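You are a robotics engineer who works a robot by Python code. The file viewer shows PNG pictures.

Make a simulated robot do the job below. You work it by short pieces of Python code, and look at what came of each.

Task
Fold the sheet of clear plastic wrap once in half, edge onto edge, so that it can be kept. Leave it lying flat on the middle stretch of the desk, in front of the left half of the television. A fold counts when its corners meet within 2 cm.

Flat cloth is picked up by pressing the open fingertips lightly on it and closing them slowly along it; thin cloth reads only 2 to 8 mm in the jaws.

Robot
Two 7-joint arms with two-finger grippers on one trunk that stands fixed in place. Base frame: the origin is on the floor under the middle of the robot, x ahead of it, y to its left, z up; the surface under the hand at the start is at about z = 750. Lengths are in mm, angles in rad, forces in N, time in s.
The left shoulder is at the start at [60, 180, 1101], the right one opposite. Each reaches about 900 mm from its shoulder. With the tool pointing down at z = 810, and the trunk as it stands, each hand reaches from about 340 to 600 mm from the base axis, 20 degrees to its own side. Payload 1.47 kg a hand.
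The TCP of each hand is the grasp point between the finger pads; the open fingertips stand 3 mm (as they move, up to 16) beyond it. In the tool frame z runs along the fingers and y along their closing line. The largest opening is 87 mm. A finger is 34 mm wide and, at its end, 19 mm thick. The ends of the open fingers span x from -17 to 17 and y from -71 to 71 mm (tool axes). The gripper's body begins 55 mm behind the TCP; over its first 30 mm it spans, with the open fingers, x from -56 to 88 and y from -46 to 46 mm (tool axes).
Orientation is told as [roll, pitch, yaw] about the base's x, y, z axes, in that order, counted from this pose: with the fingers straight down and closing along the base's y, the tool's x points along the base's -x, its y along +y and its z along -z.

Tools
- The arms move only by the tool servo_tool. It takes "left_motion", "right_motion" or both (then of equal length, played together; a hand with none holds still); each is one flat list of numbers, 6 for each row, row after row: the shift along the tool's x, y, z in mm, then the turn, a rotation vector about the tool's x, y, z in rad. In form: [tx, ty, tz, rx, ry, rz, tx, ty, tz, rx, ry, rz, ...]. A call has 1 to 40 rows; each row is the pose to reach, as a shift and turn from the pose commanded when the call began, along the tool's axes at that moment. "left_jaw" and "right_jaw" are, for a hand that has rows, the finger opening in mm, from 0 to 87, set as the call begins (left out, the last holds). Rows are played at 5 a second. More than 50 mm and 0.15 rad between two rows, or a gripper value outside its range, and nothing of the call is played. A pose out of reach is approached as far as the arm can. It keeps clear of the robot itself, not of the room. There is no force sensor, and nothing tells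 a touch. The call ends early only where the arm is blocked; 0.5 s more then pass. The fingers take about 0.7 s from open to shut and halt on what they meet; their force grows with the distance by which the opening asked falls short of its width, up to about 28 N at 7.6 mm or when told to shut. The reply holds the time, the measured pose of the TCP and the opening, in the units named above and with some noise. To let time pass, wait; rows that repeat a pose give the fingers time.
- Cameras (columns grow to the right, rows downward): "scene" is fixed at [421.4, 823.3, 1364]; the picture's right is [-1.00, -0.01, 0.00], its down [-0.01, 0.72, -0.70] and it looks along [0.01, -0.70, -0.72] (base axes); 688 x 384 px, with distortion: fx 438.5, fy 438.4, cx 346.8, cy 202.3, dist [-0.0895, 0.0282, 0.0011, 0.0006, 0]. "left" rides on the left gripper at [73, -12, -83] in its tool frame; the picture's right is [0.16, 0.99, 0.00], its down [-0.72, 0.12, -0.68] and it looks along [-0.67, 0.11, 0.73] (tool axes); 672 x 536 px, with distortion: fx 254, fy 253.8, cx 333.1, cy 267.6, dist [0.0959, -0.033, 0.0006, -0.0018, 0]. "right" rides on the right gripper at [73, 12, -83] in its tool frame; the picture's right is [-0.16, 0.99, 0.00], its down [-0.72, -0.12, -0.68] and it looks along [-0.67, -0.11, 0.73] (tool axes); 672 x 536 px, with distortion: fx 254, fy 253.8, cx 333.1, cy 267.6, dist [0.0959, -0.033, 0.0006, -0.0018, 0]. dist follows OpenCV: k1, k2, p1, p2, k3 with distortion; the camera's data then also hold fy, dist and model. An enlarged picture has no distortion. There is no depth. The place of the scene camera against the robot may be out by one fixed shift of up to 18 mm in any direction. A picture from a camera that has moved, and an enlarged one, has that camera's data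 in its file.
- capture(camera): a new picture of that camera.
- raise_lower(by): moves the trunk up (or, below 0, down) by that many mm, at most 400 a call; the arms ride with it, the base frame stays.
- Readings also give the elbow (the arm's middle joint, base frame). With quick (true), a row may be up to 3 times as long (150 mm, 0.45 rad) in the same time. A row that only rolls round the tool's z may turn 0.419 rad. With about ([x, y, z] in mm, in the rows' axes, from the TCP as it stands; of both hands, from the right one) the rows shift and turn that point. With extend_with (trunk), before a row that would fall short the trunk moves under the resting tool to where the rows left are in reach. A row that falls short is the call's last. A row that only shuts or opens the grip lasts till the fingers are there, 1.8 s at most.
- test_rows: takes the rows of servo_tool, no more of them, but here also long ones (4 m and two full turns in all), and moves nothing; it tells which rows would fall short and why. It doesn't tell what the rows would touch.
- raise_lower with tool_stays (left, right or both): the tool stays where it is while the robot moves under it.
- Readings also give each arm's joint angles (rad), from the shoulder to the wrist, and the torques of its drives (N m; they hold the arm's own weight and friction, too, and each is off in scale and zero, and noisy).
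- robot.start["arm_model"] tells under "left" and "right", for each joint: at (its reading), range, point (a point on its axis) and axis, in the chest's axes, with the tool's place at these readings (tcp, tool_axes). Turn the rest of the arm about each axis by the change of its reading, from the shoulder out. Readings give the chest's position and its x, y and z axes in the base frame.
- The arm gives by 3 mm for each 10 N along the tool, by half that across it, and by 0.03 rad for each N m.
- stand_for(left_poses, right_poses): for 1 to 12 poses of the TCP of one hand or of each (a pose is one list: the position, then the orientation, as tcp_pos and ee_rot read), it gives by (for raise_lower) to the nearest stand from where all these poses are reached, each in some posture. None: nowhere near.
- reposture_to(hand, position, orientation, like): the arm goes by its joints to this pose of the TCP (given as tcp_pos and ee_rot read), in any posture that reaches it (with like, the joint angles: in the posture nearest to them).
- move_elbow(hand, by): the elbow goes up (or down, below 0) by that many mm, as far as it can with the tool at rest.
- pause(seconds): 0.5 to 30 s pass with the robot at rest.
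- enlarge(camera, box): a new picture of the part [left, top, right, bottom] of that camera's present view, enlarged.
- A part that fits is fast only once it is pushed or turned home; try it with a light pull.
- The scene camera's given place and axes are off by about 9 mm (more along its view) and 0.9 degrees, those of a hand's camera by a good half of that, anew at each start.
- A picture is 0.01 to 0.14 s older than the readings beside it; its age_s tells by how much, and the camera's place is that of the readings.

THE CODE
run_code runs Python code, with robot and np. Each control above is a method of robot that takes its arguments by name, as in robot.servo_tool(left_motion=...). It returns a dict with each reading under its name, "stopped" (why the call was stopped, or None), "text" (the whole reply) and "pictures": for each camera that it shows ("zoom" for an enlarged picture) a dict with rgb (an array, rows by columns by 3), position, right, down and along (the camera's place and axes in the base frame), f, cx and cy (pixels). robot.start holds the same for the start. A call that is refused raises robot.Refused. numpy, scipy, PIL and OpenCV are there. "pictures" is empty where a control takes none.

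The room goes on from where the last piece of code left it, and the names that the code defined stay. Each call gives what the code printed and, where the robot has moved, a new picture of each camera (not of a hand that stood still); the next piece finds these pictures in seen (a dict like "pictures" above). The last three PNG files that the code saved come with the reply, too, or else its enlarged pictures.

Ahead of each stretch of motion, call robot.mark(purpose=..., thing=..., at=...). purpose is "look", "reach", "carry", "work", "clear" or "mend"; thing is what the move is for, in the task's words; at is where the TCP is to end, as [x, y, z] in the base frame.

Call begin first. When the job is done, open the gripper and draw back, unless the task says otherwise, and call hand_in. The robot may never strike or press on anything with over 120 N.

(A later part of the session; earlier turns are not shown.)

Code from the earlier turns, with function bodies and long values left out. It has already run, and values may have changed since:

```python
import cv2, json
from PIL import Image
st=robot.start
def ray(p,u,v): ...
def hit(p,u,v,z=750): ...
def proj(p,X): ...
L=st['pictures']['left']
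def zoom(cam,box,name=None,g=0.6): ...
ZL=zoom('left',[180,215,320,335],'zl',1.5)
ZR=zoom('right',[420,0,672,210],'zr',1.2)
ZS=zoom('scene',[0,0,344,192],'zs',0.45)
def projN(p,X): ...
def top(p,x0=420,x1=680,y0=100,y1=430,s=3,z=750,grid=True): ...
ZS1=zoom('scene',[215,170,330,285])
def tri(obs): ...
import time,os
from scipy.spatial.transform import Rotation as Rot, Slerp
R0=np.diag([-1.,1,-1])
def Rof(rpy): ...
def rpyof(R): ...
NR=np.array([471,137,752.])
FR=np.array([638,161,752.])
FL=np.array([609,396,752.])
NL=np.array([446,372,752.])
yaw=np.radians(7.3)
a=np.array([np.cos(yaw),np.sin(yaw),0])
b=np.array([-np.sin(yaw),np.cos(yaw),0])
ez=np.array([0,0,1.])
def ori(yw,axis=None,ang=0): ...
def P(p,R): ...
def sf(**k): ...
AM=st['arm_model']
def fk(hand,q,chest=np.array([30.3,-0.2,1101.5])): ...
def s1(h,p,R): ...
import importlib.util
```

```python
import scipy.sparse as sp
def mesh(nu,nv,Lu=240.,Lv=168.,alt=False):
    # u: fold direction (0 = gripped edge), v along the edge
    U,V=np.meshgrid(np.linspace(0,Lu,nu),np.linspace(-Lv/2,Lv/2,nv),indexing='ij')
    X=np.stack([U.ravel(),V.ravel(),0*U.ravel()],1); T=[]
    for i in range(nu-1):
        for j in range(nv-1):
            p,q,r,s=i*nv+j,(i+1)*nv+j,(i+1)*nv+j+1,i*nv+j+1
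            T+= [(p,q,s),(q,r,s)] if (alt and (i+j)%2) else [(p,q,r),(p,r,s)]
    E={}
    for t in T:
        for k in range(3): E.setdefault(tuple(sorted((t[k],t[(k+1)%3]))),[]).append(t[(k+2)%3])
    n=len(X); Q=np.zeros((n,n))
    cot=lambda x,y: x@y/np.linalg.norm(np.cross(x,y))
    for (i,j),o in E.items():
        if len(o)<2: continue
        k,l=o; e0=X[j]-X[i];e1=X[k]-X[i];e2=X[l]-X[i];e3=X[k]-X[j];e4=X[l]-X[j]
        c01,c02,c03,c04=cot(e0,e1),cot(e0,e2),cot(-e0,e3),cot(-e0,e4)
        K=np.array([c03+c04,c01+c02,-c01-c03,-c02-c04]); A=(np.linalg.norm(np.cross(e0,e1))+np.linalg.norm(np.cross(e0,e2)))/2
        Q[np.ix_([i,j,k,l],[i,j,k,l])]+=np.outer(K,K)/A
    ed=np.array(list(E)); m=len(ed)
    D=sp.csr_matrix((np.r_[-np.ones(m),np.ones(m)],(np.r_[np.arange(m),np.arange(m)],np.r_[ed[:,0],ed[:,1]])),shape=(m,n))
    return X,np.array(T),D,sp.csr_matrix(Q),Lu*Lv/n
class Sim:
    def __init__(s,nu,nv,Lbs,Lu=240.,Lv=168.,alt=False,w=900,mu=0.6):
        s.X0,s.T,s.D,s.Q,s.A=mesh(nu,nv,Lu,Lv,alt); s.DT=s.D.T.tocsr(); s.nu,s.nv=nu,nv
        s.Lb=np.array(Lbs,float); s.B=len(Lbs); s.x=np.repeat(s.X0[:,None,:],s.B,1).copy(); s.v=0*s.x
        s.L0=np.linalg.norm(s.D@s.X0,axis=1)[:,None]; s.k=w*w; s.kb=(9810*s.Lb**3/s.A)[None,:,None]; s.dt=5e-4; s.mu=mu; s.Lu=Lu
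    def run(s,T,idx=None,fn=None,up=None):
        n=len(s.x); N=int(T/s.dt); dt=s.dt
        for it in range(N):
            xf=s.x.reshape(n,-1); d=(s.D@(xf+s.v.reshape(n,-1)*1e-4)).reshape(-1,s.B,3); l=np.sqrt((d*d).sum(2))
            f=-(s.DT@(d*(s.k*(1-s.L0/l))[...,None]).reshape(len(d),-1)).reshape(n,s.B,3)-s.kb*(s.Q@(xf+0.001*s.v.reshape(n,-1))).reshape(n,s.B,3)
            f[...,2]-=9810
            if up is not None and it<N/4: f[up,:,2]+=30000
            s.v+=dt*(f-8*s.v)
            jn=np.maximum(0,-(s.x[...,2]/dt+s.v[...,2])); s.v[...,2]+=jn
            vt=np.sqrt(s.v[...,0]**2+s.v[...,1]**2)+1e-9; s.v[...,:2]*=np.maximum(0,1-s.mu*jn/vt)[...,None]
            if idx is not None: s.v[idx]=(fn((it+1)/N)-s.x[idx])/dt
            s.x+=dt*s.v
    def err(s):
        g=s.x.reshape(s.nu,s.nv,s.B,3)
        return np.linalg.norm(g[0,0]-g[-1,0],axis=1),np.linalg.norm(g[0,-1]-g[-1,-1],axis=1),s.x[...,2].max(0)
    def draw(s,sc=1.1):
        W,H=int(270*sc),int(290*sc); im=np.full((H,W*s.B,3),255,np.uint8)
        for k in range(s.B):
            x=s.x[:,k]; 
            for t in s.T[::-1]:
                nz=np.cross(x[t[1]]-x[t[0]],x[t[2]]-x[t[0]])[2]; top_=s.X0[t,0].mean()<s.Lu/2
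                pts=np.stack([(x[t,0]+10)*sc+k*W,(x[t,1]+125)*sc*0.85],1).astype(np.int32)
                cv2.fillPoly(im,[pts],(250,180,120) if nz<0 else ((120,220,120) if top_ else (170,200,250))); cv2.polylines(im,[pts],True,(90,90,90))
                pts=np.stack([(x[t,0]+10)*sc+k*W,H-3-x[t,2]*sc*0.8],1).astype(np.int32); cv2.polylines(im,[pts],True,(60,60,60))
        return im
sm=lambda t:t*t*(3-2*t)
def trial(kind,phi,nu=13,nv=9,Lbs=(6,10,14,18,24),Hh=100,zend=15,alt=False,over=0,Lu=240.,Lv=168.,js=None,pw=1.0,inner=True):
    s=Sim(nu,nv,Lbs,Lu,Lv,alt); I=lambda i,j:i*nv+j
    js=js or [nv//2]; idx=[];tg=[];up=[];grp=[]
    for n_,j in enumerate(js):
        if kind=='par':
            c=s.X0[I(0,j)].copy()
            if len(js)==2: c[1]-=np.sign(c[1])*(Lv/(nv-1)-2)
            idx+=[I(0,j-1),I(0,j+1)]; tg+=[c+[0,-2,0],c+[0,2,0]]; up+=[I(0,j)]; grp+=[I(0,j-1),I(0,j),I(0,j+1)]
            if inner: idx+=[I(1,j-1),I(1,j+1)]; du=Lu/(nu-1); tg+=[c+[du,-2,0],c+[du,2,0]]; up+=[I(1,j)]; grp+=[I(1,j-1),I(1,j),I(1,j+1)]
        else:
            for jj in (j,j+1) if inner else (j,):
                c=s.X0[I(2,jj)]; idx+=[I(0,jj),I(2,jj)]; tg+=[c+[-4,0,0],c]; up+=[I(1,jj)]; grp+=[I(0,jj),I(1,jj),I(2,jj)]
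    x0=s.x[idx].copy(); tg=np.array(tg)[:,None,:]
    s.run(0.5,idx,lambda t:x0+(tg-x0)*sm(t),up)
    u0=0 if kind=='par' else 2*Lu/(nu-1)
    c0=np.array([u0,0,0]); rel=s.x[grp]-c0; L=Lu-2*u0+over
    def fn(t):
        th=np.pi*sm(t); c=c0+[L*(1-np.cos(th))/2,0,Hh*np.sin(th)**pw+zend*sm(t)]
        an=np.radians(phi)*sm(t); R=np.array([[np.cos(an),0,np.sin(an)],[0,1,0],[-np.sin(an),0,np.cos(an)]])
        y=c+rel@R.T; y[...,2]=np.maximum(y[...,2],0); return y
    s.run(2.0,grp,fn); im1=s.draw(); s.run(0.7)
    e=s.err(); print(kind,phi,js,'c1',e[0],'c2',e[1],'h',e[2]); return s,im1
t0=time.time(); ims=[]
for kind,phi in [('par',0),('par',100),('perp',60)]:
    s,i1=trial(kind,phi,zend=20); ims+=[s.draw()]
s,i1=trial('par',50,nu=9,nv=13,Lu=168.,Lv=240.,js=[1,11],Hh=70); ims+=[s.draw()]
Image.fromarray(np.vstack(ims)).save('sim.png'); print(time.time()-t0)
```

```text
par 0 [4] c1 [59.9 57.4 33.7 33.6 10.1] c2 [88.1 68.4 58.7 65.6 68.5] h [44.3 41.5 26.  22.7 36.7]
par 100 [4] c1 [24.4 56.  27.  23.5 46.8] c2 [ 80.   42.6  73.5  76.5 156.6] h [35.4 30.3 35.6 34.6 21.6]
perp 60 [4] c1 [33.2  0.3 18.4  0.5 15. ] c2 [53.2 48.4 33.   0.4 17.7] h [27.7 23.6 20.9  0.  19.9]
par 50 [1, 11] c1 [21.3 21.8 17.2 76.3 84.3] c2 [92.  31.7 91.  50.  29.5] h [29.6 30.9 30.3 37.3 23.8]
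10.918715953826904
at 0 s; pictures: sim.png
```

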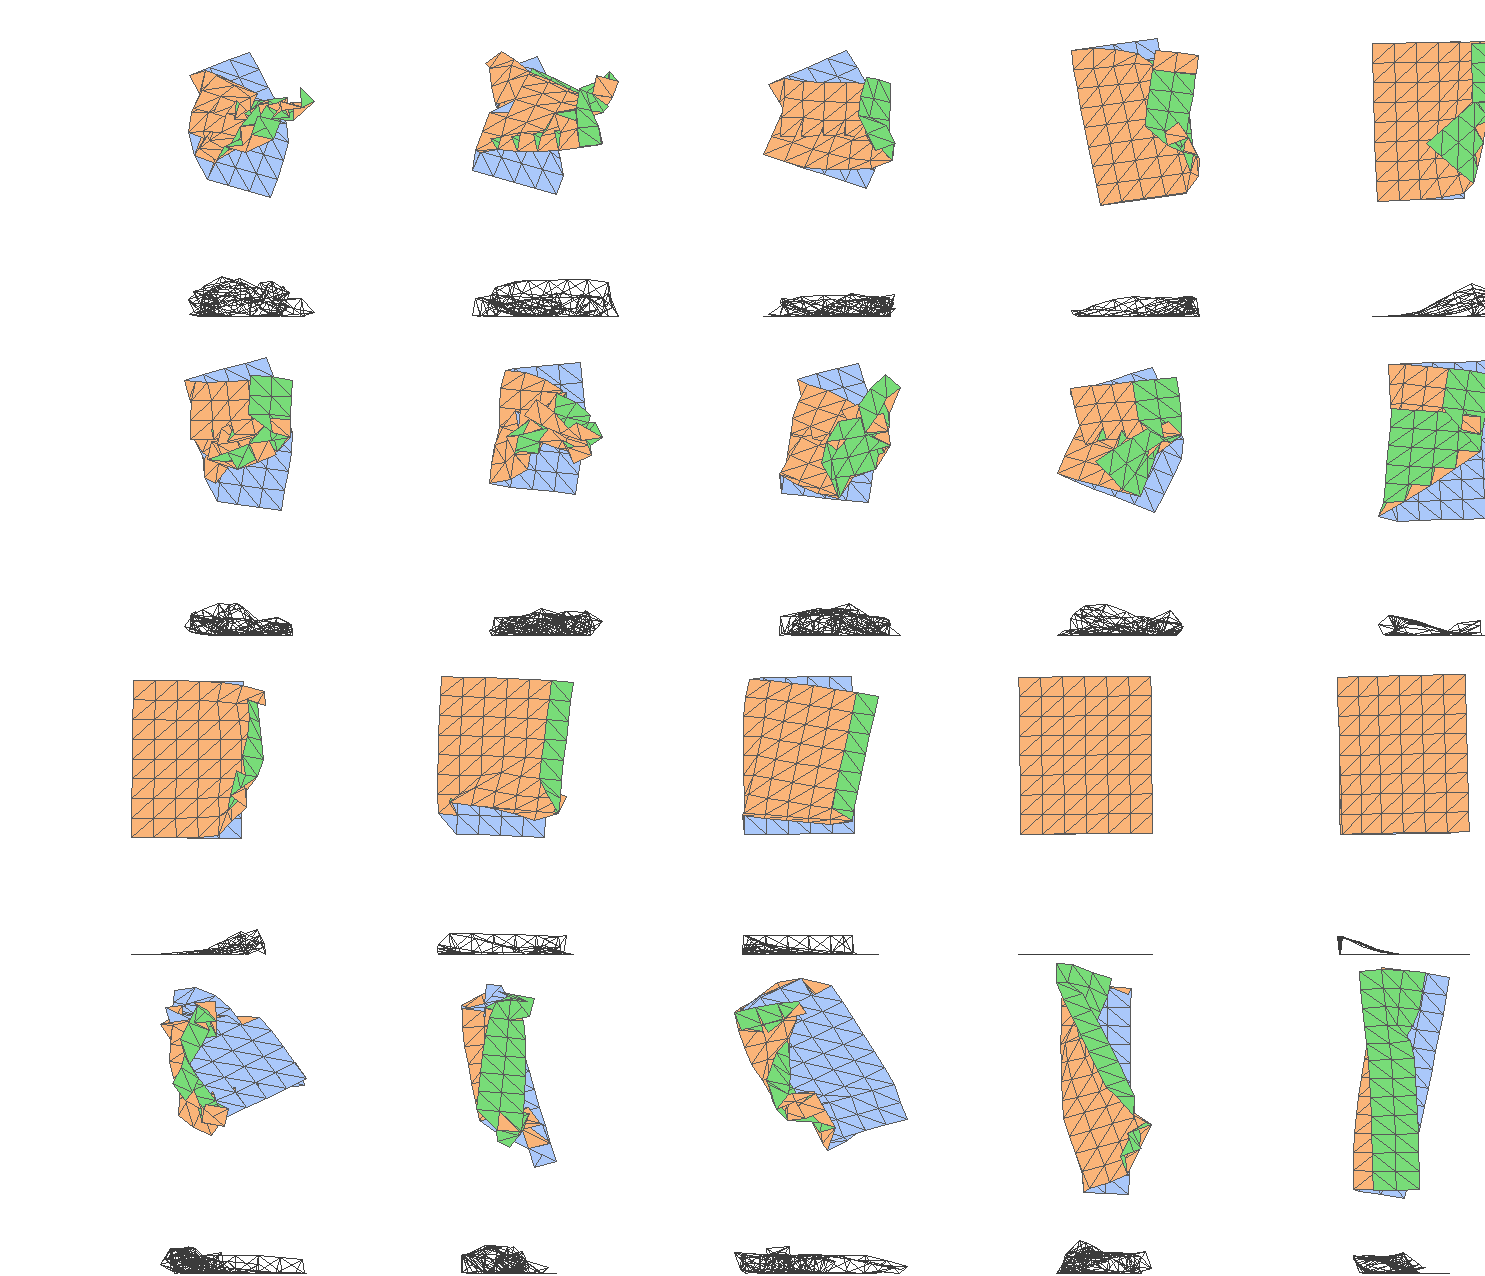

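```python
ims=[]
for kw in [dict(kind='par',phi=100,inner=False,Hh=80),dict(kind='perp',phi=0,inner=False,Hh=70),dict(kind='perp',phi=60,inner=False,Hh=70),dict(kind='perp',phi=60,inner=True,Hh=70,nu=21,nv=15)]:
    s,i1=trial(zend=20,**kw); ims+=[s.draw(1.0)]
Image.fromarray(np.vstack(ims)).save('sim.png')
```

```text
par 100 [4] c1 [69.2 47.6 50.9 40.4 39.8] c2 [ 90.   99.4  74.4 148.3  44.4] h [32.2 31.7 41.7 41.3 16.4]
perp 0 [4] c1 [76.1 82.7 81.8 60.7  3.5] c2 [105.7  71.1  95.   60.8  37.8] h [29.5 32.8 31.3 19.5 19.8]
perp 60 [4] c1 [27.5 24.4 18.2  0.4  0.1] c2 [82.2 61.6 62.2 64.3 46.2] h [21.7 19.9 22.5 18.5 14.2]
perp 60 [7] c1 [21.8  9.2 19.8  0.7 18.7] c2 [71.6 63.8 12.   0.7 19.1] h [23.3 11.6 16.7  0.  12.6]
at 0 s; pictures: sim.png
```

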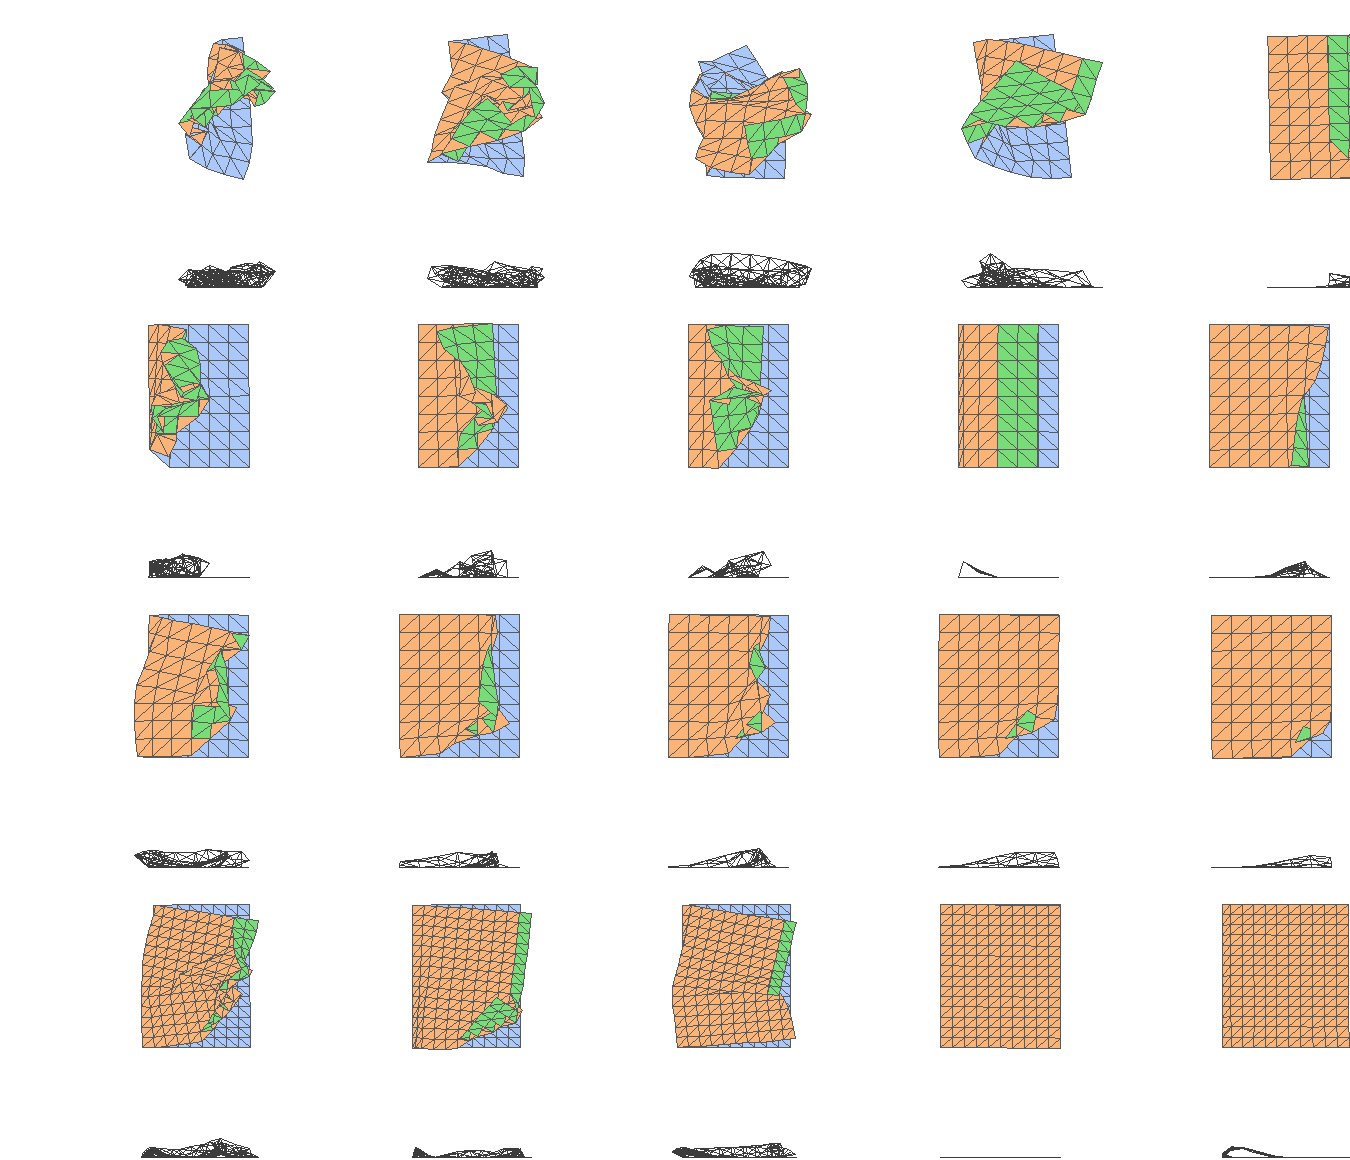

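```python
CMD={'left':(np.array([339.7,422.4,906.1]),Rof([0,0,0])),'right':(np.array([535.4,36.4,970.5]),Rof([0,0,0]))}
def rows_of(hand,poses,base=None):
    p0,Rb=base or CMD[hand]; out=[]
    for p,R in poses: out+=list(Rb.T@(np.array(p)-p0))+list(Rot.from_matrix(Rb.T@R).as_rotvec())
    return [float(x) for x in out]
def ease(t): return 0.5-0.5*np.cos(np.pi*t)
def line(A,B,n,via=None,e=ease):
    sl=Slerp([0,1],Rot.from_matrix([A[1],B[1]])); out=[]
    for k in range(1,n+1):
        t=float(np.clip(e(k/n),0,1))
        p=A[0]+(B[0]-A[0])*t if via is None else (1-t)**2*A[0]+2*t*(1-t)*np.array(via)+t*t*B[0]
        out.append((p,sl(t).as_matrix()))
    return out
LOG=[]
def go(left=None,right=None,**k):
    kw=dict(k)
    if left: kw['left_motion']=rows_of('left',left)
    if right: kw['right_motion']=rows_of('right',right)
    r=robot.servo_tool(**kw); LOG.append(r)
    for h,ps in (('left',left),('right',right)):
        if ps:
            CMD[h]=(np.array(ps[-1][0],float),ps[-1][1])
            print(h,'cmd',CMD[h][0],'meas',np.array(r[h+'_tcp_pos']),'rot',r[h+'_ee_rot'],'w',r[h+'_width'],'tq',r[h+'_joint torques'])
    print('t',r['time_s'],'stopped',r['stopped'],'chest',r['chest position'])
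    return r
MID=(NR+FR)/2
hover=(MID+26*b+np.array([0,0,50.]),ori(yaw))
az=np.radians(62)
rgoal=(np.array([430,-20,955.]),ori(az,[-np.sin(az),np.cos(az),0],-30))
print(hover[0],rgoal[1][:,2])
path=[hover,(hover[0]-[0,0,36],ori(yaw)),(MID+120*b+110*ez,ori(yaw,a,-30)),(MID+215*b+60*ez,ori(yaw,a,-65)),(MID+205*b+30*ez,ori(yaw,a,-65))]
print(robot.test_rows(left_motion=rows_of('left',path),right_motion=rows_of('right',[rgoal]*5))['text'])
from scipy.optimize import least_squares
def ik(hand,p,R,q0,chest=np.array([30.3,-0.2,1101.5])):
    rg=np.array(AM[hand]['range']); q0=np.clip(q0,rg[:,0]+1e-3,rg[:,1]-1e-3)
    def f(q):
        t,Rr,_,_=fk(hand,q,chest); return np.r_[t-p,200*Rot.from_matrix(Rr@R.T).as_rotvec(),2*(q-q0)]
    s=least_squares(f,q0,bounds=(rg[:,0],rg[:,1])); return s.x,np.linalg.norm(s.fun[:6])
q=np.array(AM['left']['at'])
for p,R in path:
    q,e=ik('left',p,R,q); pts=fk('left',q)[2]; print(np.round(q,2).tolist(),round(e,1),'elbow',pts[3],'wrist',pts[5])
q,e=ik('right',*rgoal,np.array(AM['right']['at'])); pts=fk('right',q)[2]; print(np.round(q,2).tolist(),e,pts[3],pts[5])
```

```text
[551.2 174.8 802. ] [ 0.2  0.4 -0.9]
every row is in reach
[-0.13, 0.96, -0.26, 1.77, -0.32, 0.45, 0.4] 0.0 elbow [ 377.1  211.3 1281.9] wrist [551.2 174.8 994.4]
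[-0.11, 1.04, -0.26, 1.73, -0.33, 0.4, 0.4] 0.0 elbow [ 391.5  207.6 1254.6] wrist [551.2 174.8 958.4]
[0.6, 0.77, 0.27, 1.75, -0.01, 0.65, -0.28] 0.0 elbow [ 296.2  400.5 1272.9] wrist [ 527.   363.4 1028.6]
[1.02, 1.15, 0.5, 1.28, 0.22, 1.22, -0.71] 0.0 elbow [ 255.7  488.5 1116.9] wrist [505.  535.2 893.3]
[1.01, 1.21, 0.49, 1.25, 0.21, 1.2, -0.74] 0.0 elbow [ 262.4  484.5 1093.9] wrist [506.3 525.3 863.3]
[-0.05, 0.49, 0.21, 2.37, -0.87, 0.04, -0.04] 0.06759693814427664 [ 264.1 -267.1 1392.6] [ 384.8 -104.8 1121.6]
at 0 s; pictures: scene
```

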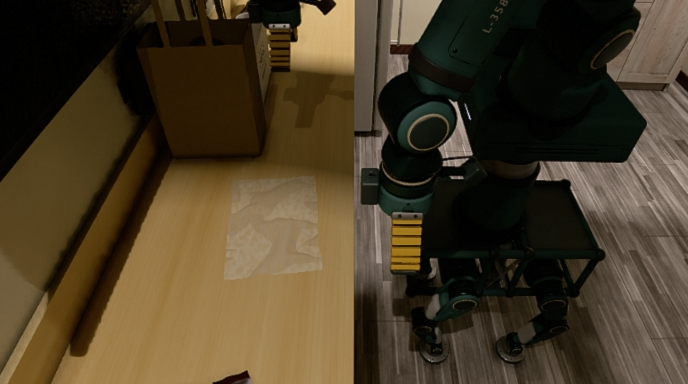

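```python
def campic(hand,p,R):
    s=1 if hand=='left' else -1
    base=st['pictures'][hand]; Rs=Rof(st[hand+'_ee_rot']); ps=np.array(st[hand+'_tcp_pos'])
    d={k:v for k,v in base.items() if k!='rgb'}
    d['position']=p+R@Rs.T@(base['position']-ps)
    for k in('right','down','along'): d[k]=R@Rs.T@base[k]
    return d
for pos,azd,t in [((430,-20,955),62,-18),((450,0,955),72,-20),((460,0,930),75,-25),((440,10,930),70,-15),((470,-10,950),80,-25)]:
    az=np.radians(azd); g=(np.array(pos,float),ori(az,[-np.sin(az),np.cos(az),0],t))
    q,e=ik('right',*g,np.array(AM['right']['at'])); c=campic('right',*g)
    print(pos,azd,t,np.round(q,2).tolist(),round(e,1),c['position'],projN(c,[NR,FR,FL,NL,[540,270,860]]).round().tolist())
ZT=[zoom('left',[80,160,200,256],'f1'),zoom('left',[440,210,560,306],'f2')]
```

```text
(430, -20, 955) 62 -18 [-0.2, 0.51, 0.14, 2.28, -0.67, 0.29, -0.15] 0.0 [ 376.9  -98.7 1012.7] [[372.0, 185.0], [294.0, 241.0], [374.0, 281.0], [443.0, 251.0], [382.0, 301.0]]
(450, 0, 955) 72 -20 [-0.06, 0.58, 0.3, 2.19, -0.64, 0.36, -0.37] 0.1 [ 410.7  -88.6 1009.3] [[359.0, 167.0], [266.0, 220.0], [344.0, 272.0], [415.0, 247.0], [356.0, 292.0]]
(460, 0, 930) 75 -25 [0.08, 0.67, 0.39, 2.18, -0.74, 0.28, -0.41] 0.1 [424.3 -94.8 975.7] [[362.0, 163.0], [258.0, 214.0], [337.0, 264.0], [410.0, 242.0], [352.0, 290.0]]
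(440, 10, 930) 70 -15 [-0.22, 0.64, 0.17, 2.18, -0.71, 0.36, -0.21] 0.0 [399.4 -72.4 992.5] [[356.0, 196.0], [264.0, 249.0], [347.0, 298.0], [420.0, 273.0], [357.0, 323.0]]
(470, -10, 950) 80 -25 [0.18, 0.65, 0.5, 2.13, -0.63, 0.4, -0.62] 0.1 [ 442.7 -107.5  995.7] [[360.0, 157.0], [254.0, 201.0], [326.0, 257.0], [397.0, 238.0], [343.0, 281.0]]
at 0 s; pictures: f1.png, f2.png
```

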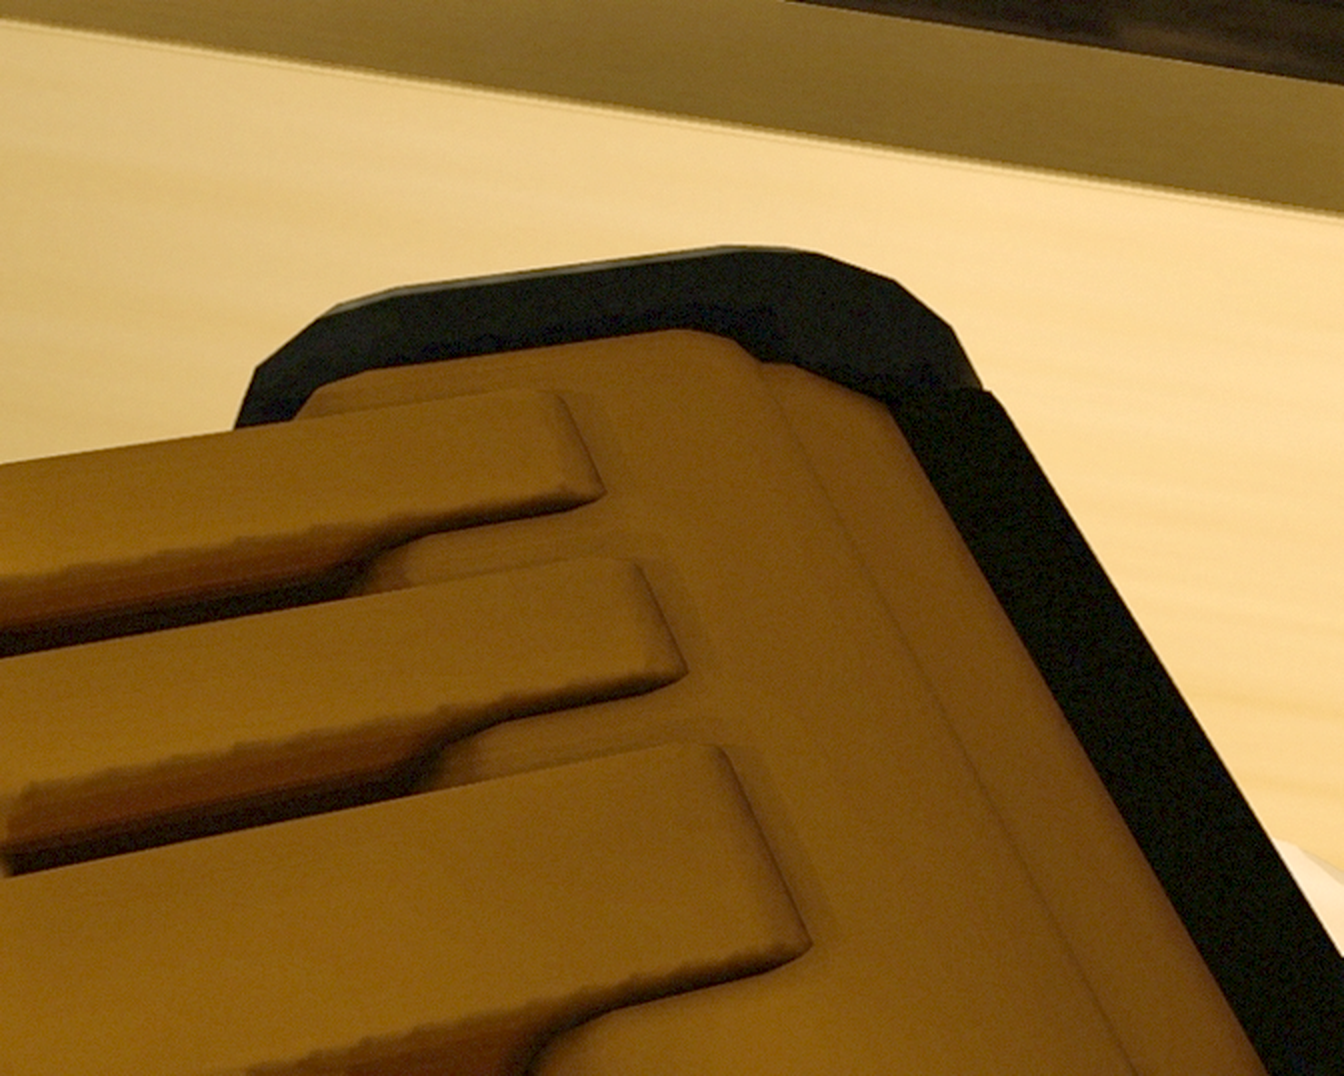

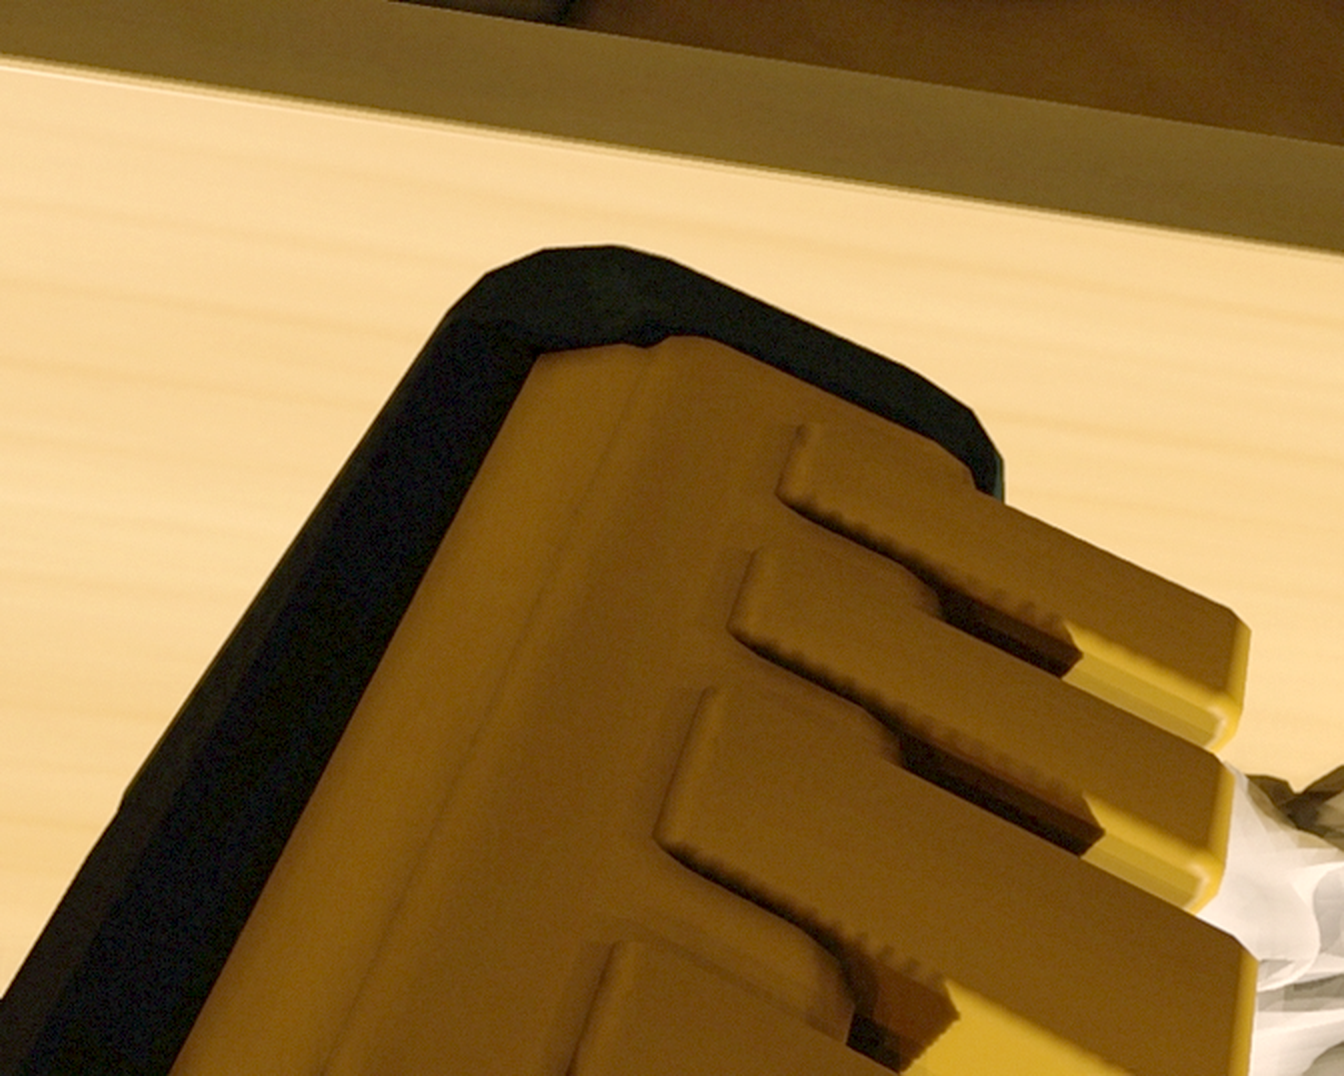

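```python
def toolpt(p,u,v,tcp,R,x=17):
    o,d=ray(p,u,v); o=R.T@(o-tcp); d=R.T@d; return o+d*(x-o[0])/d[0]
t0_=np.array(st['left_tcp_pos']); Rr=Rof(st['left_ee_rot'])
for uv in [(235,428),(325,315),(400,287),(740,245),(820,253),(895,280),(950,325),(985,390),(1340,955)]:
    print('f1',toolpt(ZT[0],uv[0]/2,uv[1]/2,t0_,Rr))
for uv in [(1003,460),(965,402),(670,260),(610,245),(545,250),(485,275),(435,335),(120,800)]:
    print('f2',toolpt(ZT[1],uv[0]/2,uv[1]/2,t0_,Rr))
print(toolpt(L,254,328,t0_,Rr),toolpt(L,413,340,t0_,Rr))
```

```text
f1 [ 17.  -80.9  -1.8]
f1 [ 17.  -82.3   5.2]
f1 [ 17.  -81.4   7.5]
f1 [ 17.  -73.7  13.2]
f1 [ 17.  -71.3  13.4]
f1 [ 17.  -68.3  12.3]
f1 [ 17.  -65.5   9.9]
f1 [ 17.  -62.8   6.2]
f1 [ 17.  -42.5 -19.8]
f2 [17.  79.6  1.7]
f2 [17.  80.2  5.3]
f2 [17.  71.6 12.7]
f2 [17.  69.3 13.2]
f2 [17.  65.9 12.1]
f2 [17.  62.2  9.6]
f2 [17.  58.1  4.8]
f2 [ 17.   36.  -22.9]
[ 17.  -21.7 -47.4] [ 17.   18.4 -46.7]
at 0 s; pictures: none, as the robot has not moved
```

```python
az=np.radians(72); rgoal=(np.array([450,0,955.]),ori(az,[-np.sin(az),np.cos(az),0],-20))
hover=(MID+26*b+np.array([0,0,42.]),ori(yaw))
lp=line(CMD['left'],hover,15,via=[500,240,880]); rp=line(CMD['right'],rgoal,15)
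print(robot.test_rows(left_motion=rows_of('left',lp),right_motion=rows_of('right',rp))['text'])
robot.mark(purpose='reach',thing='sheet of clear plastic wrap',at=[float(v) for v in hover[0]])
r=go(left=lp,right=rp,left_jaw=24)
```

```text
every row is in reach
left cmd [551.2 174.8 794. ] meas [550.9 175.3 794.6] rot [0.005, 0.003, 0.126] w 25.4 tq [-6.03, -21.43, 1.24, -3.92, -0.09, -0.2, 0.13]
right cmd [450.   0. 955.] meas [448.8  -1.  955.7] rot [0.001, -0.348, 1.255] w 86.9 tq [-7.4, -14.65, 3.41, -4.37, -0.05, -0.45, -0.19]
t 3.5 stopped None chest [30.3, -0.4, 1101.5]
at 4 s; pictures: scene, right, left
```

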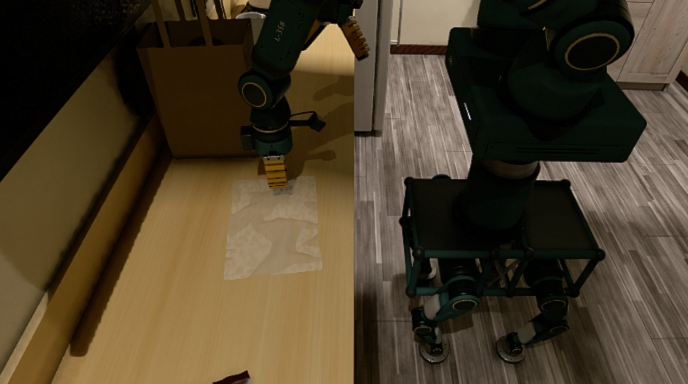

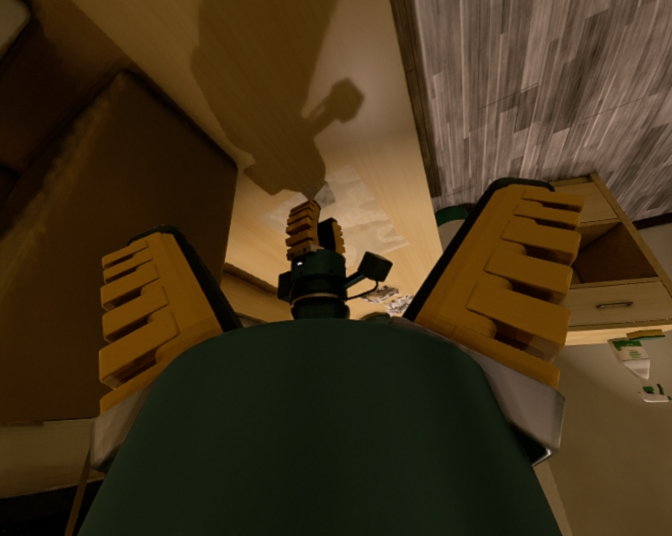

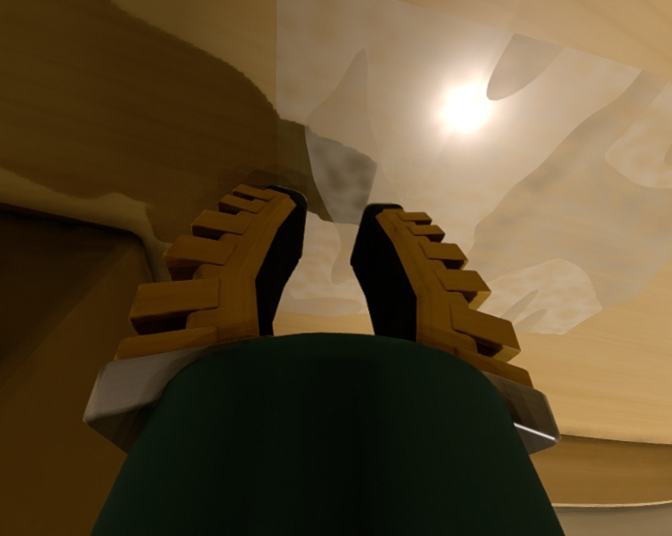

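```python
L2=seen['left'];R2=seen['right'];S2=seen['scene']; r2=r
Za=zoom('left',[230,140,450,316],'za',0.7)
Zb=zoom('right',[245,150,425,294],'zb',0.8)
Image.fromarray(np.hstack([top(L2,s=2.2),top(Zb,s=2.2)])).save('t1.png')
```

```text
at 4 s; pictures: za.png, zb.png, t1.png
```

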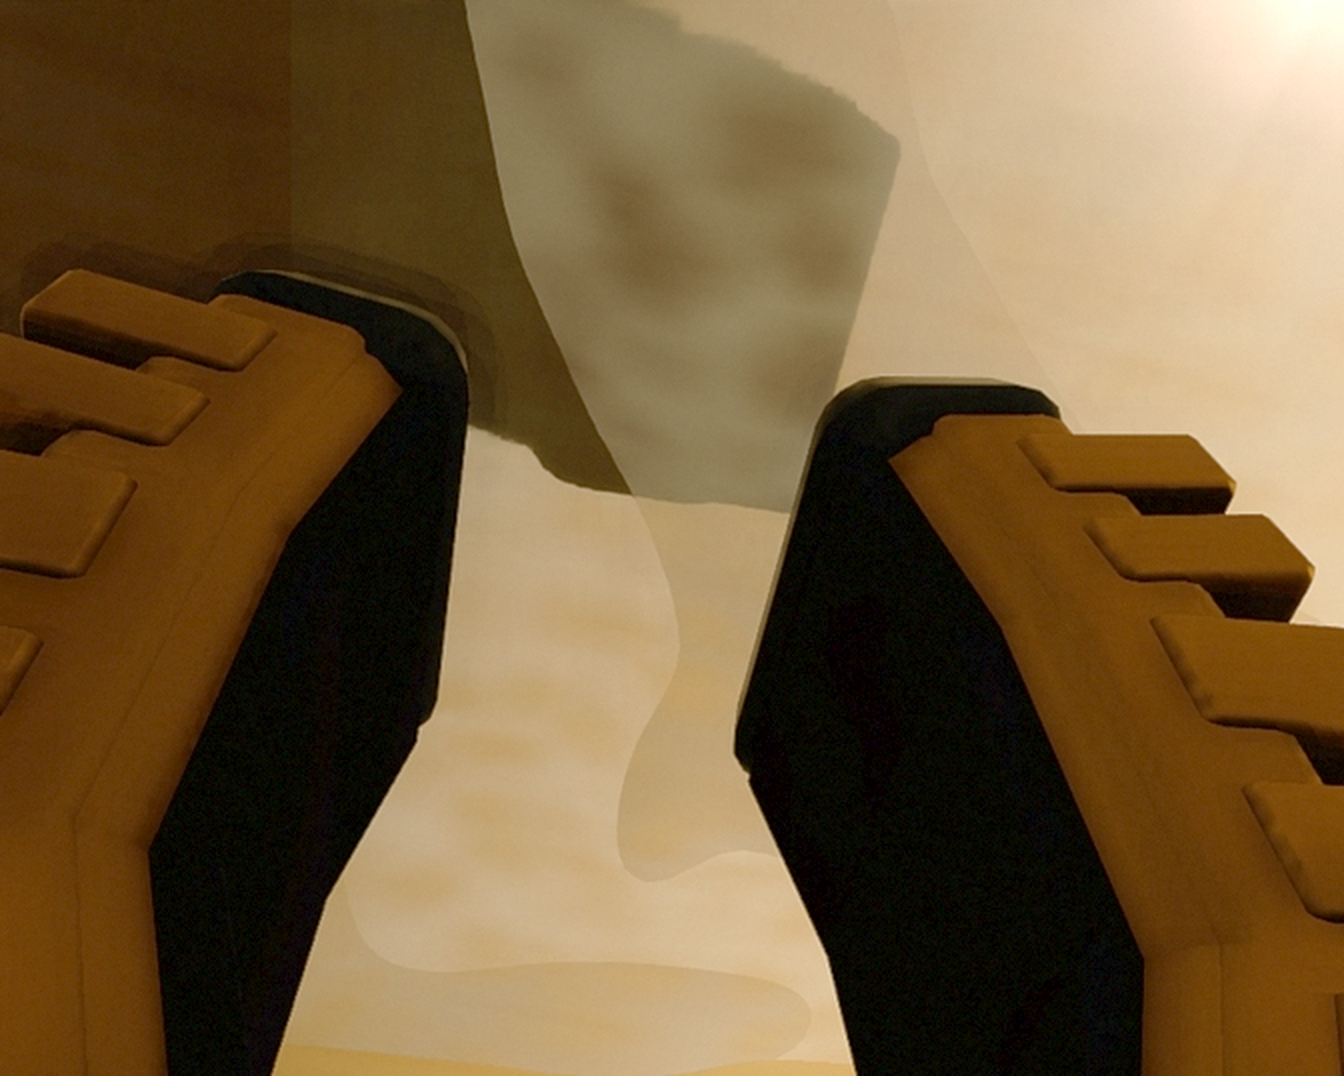

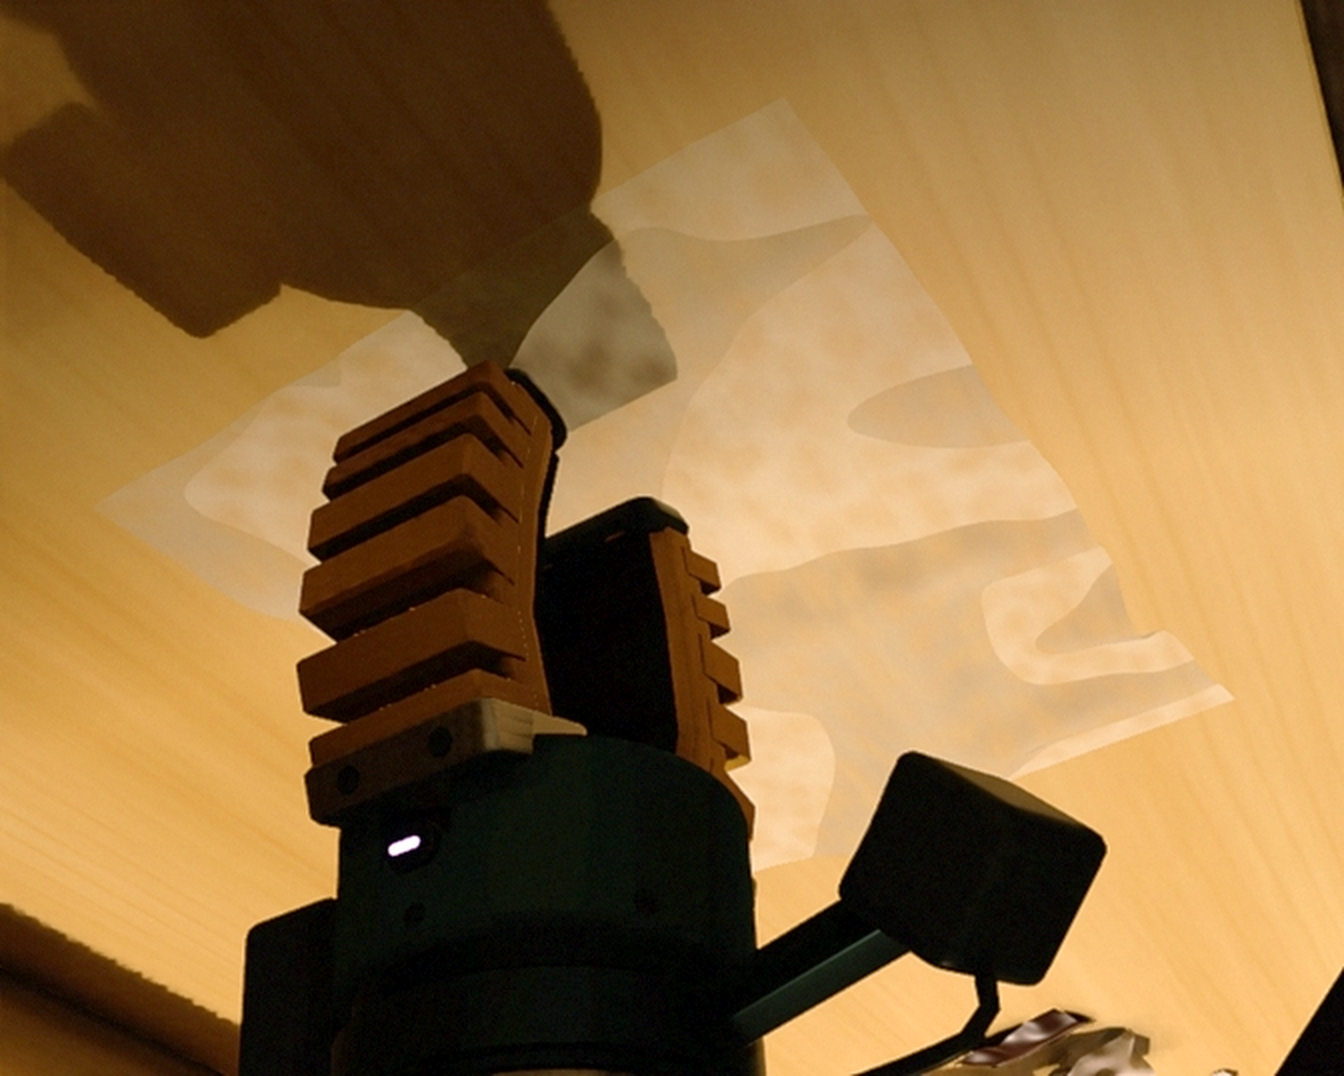

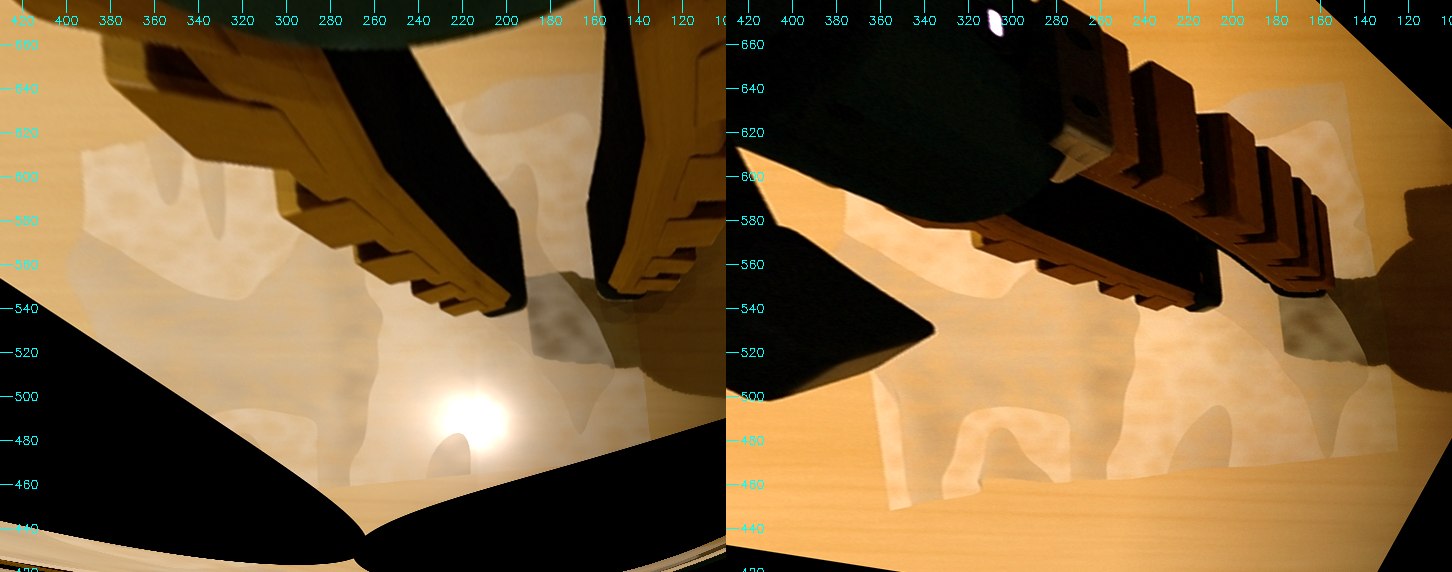

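```python
t2=np.array(r2['left_tcp_pos']); Rr2=Rof(r2['left_ee_rot'])
for uv in [(215,290),(255,270),(410,305),(445,330),(467,375),(815,440),(845,385),(880,377),(1000,378),(1058,410),(150,850),(1143,960)]:
    print(uv,toolpt(Za,uv[0]/2,uv[1]/2,t2,Rr2,17),toolpt(Za,uv[0]/2,uv[1]/2,t2,Rr2,22))
for uv in [(437,700),(736,745)]: print('far',toolpt(Za,uv[0]/2,uv[1]/2,t2,Rr2,-17),toolpt(Za,uv[0]/2,uv[1]/2,t2,Rr2,-12))
for z in (746,750,754):
    print(z,[ (Rr2.T@(hit(L2,u,v,z)-t2)).round(1).tolist() for u,v in [(277,10),(277,100),(277,170)]])
Zc=zoom('left',[500,235,640,347],'zc',1.0)
Zd=zoom('left',[230,0,430,160],'zd',1.0)
```

```text
(215, 290) [ 17.  -34.6  28.2] [ 22.  -32.7  18.6]
(255, 270) [ 17.  -32.4  32.3] [ 22.  -30.6  22.3]
(410, 305) [ 17.  -20.4  30.4] [ 22.  -19.7  20.6]
(445, 330) [ 17.  -17.5  27.3] [ 22.  -17.1  17.7]
(467, 375) [ 17.  -15.4  21.1] [ 22.  -15.1  12. ]
(815, 440) [17.  10.1 18.9] [22.   8.2 10.1]
(845, 385) [17.  13.3 27.8] [22.  11.  18.2]
(880, 377) [17.  16.3 30. ] [22.  13.8 20.2]
(1000, 378) [17.  26.6 32.8] [22.  23.2 22.8]
(1058, 410) [17.  30.6 28.9] [22.  26.9 19.2]
(150, 850) [ 17.  -26.8 -28.6] [ 22.  -25.6 -33.3]
(1143, 960) [ 17.   23.3 -28.7] [ 22.   20.1 -33.4]
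far [-17.  -15.3  24.7] [-12.  -15.1  18.8]
far [-17.   11.6  23.5] [-12.   10.2  17.7]
746 [[73.1, -32.2, 48.7], [46.9, -32.4, 48.6], [17.3, -32.5, 48.5]]
750 [[73.1, -31.6, 44.7], [47.7, -31.7, 44.6], [19.1, -31.9, 44.5]]
754 [[73.1, -31.0, 40.7], [48.6, -31.1, 40.6], [20.8, -31.3, 40.5]]
at 4 s; pictures: zc.png, zd.png
```

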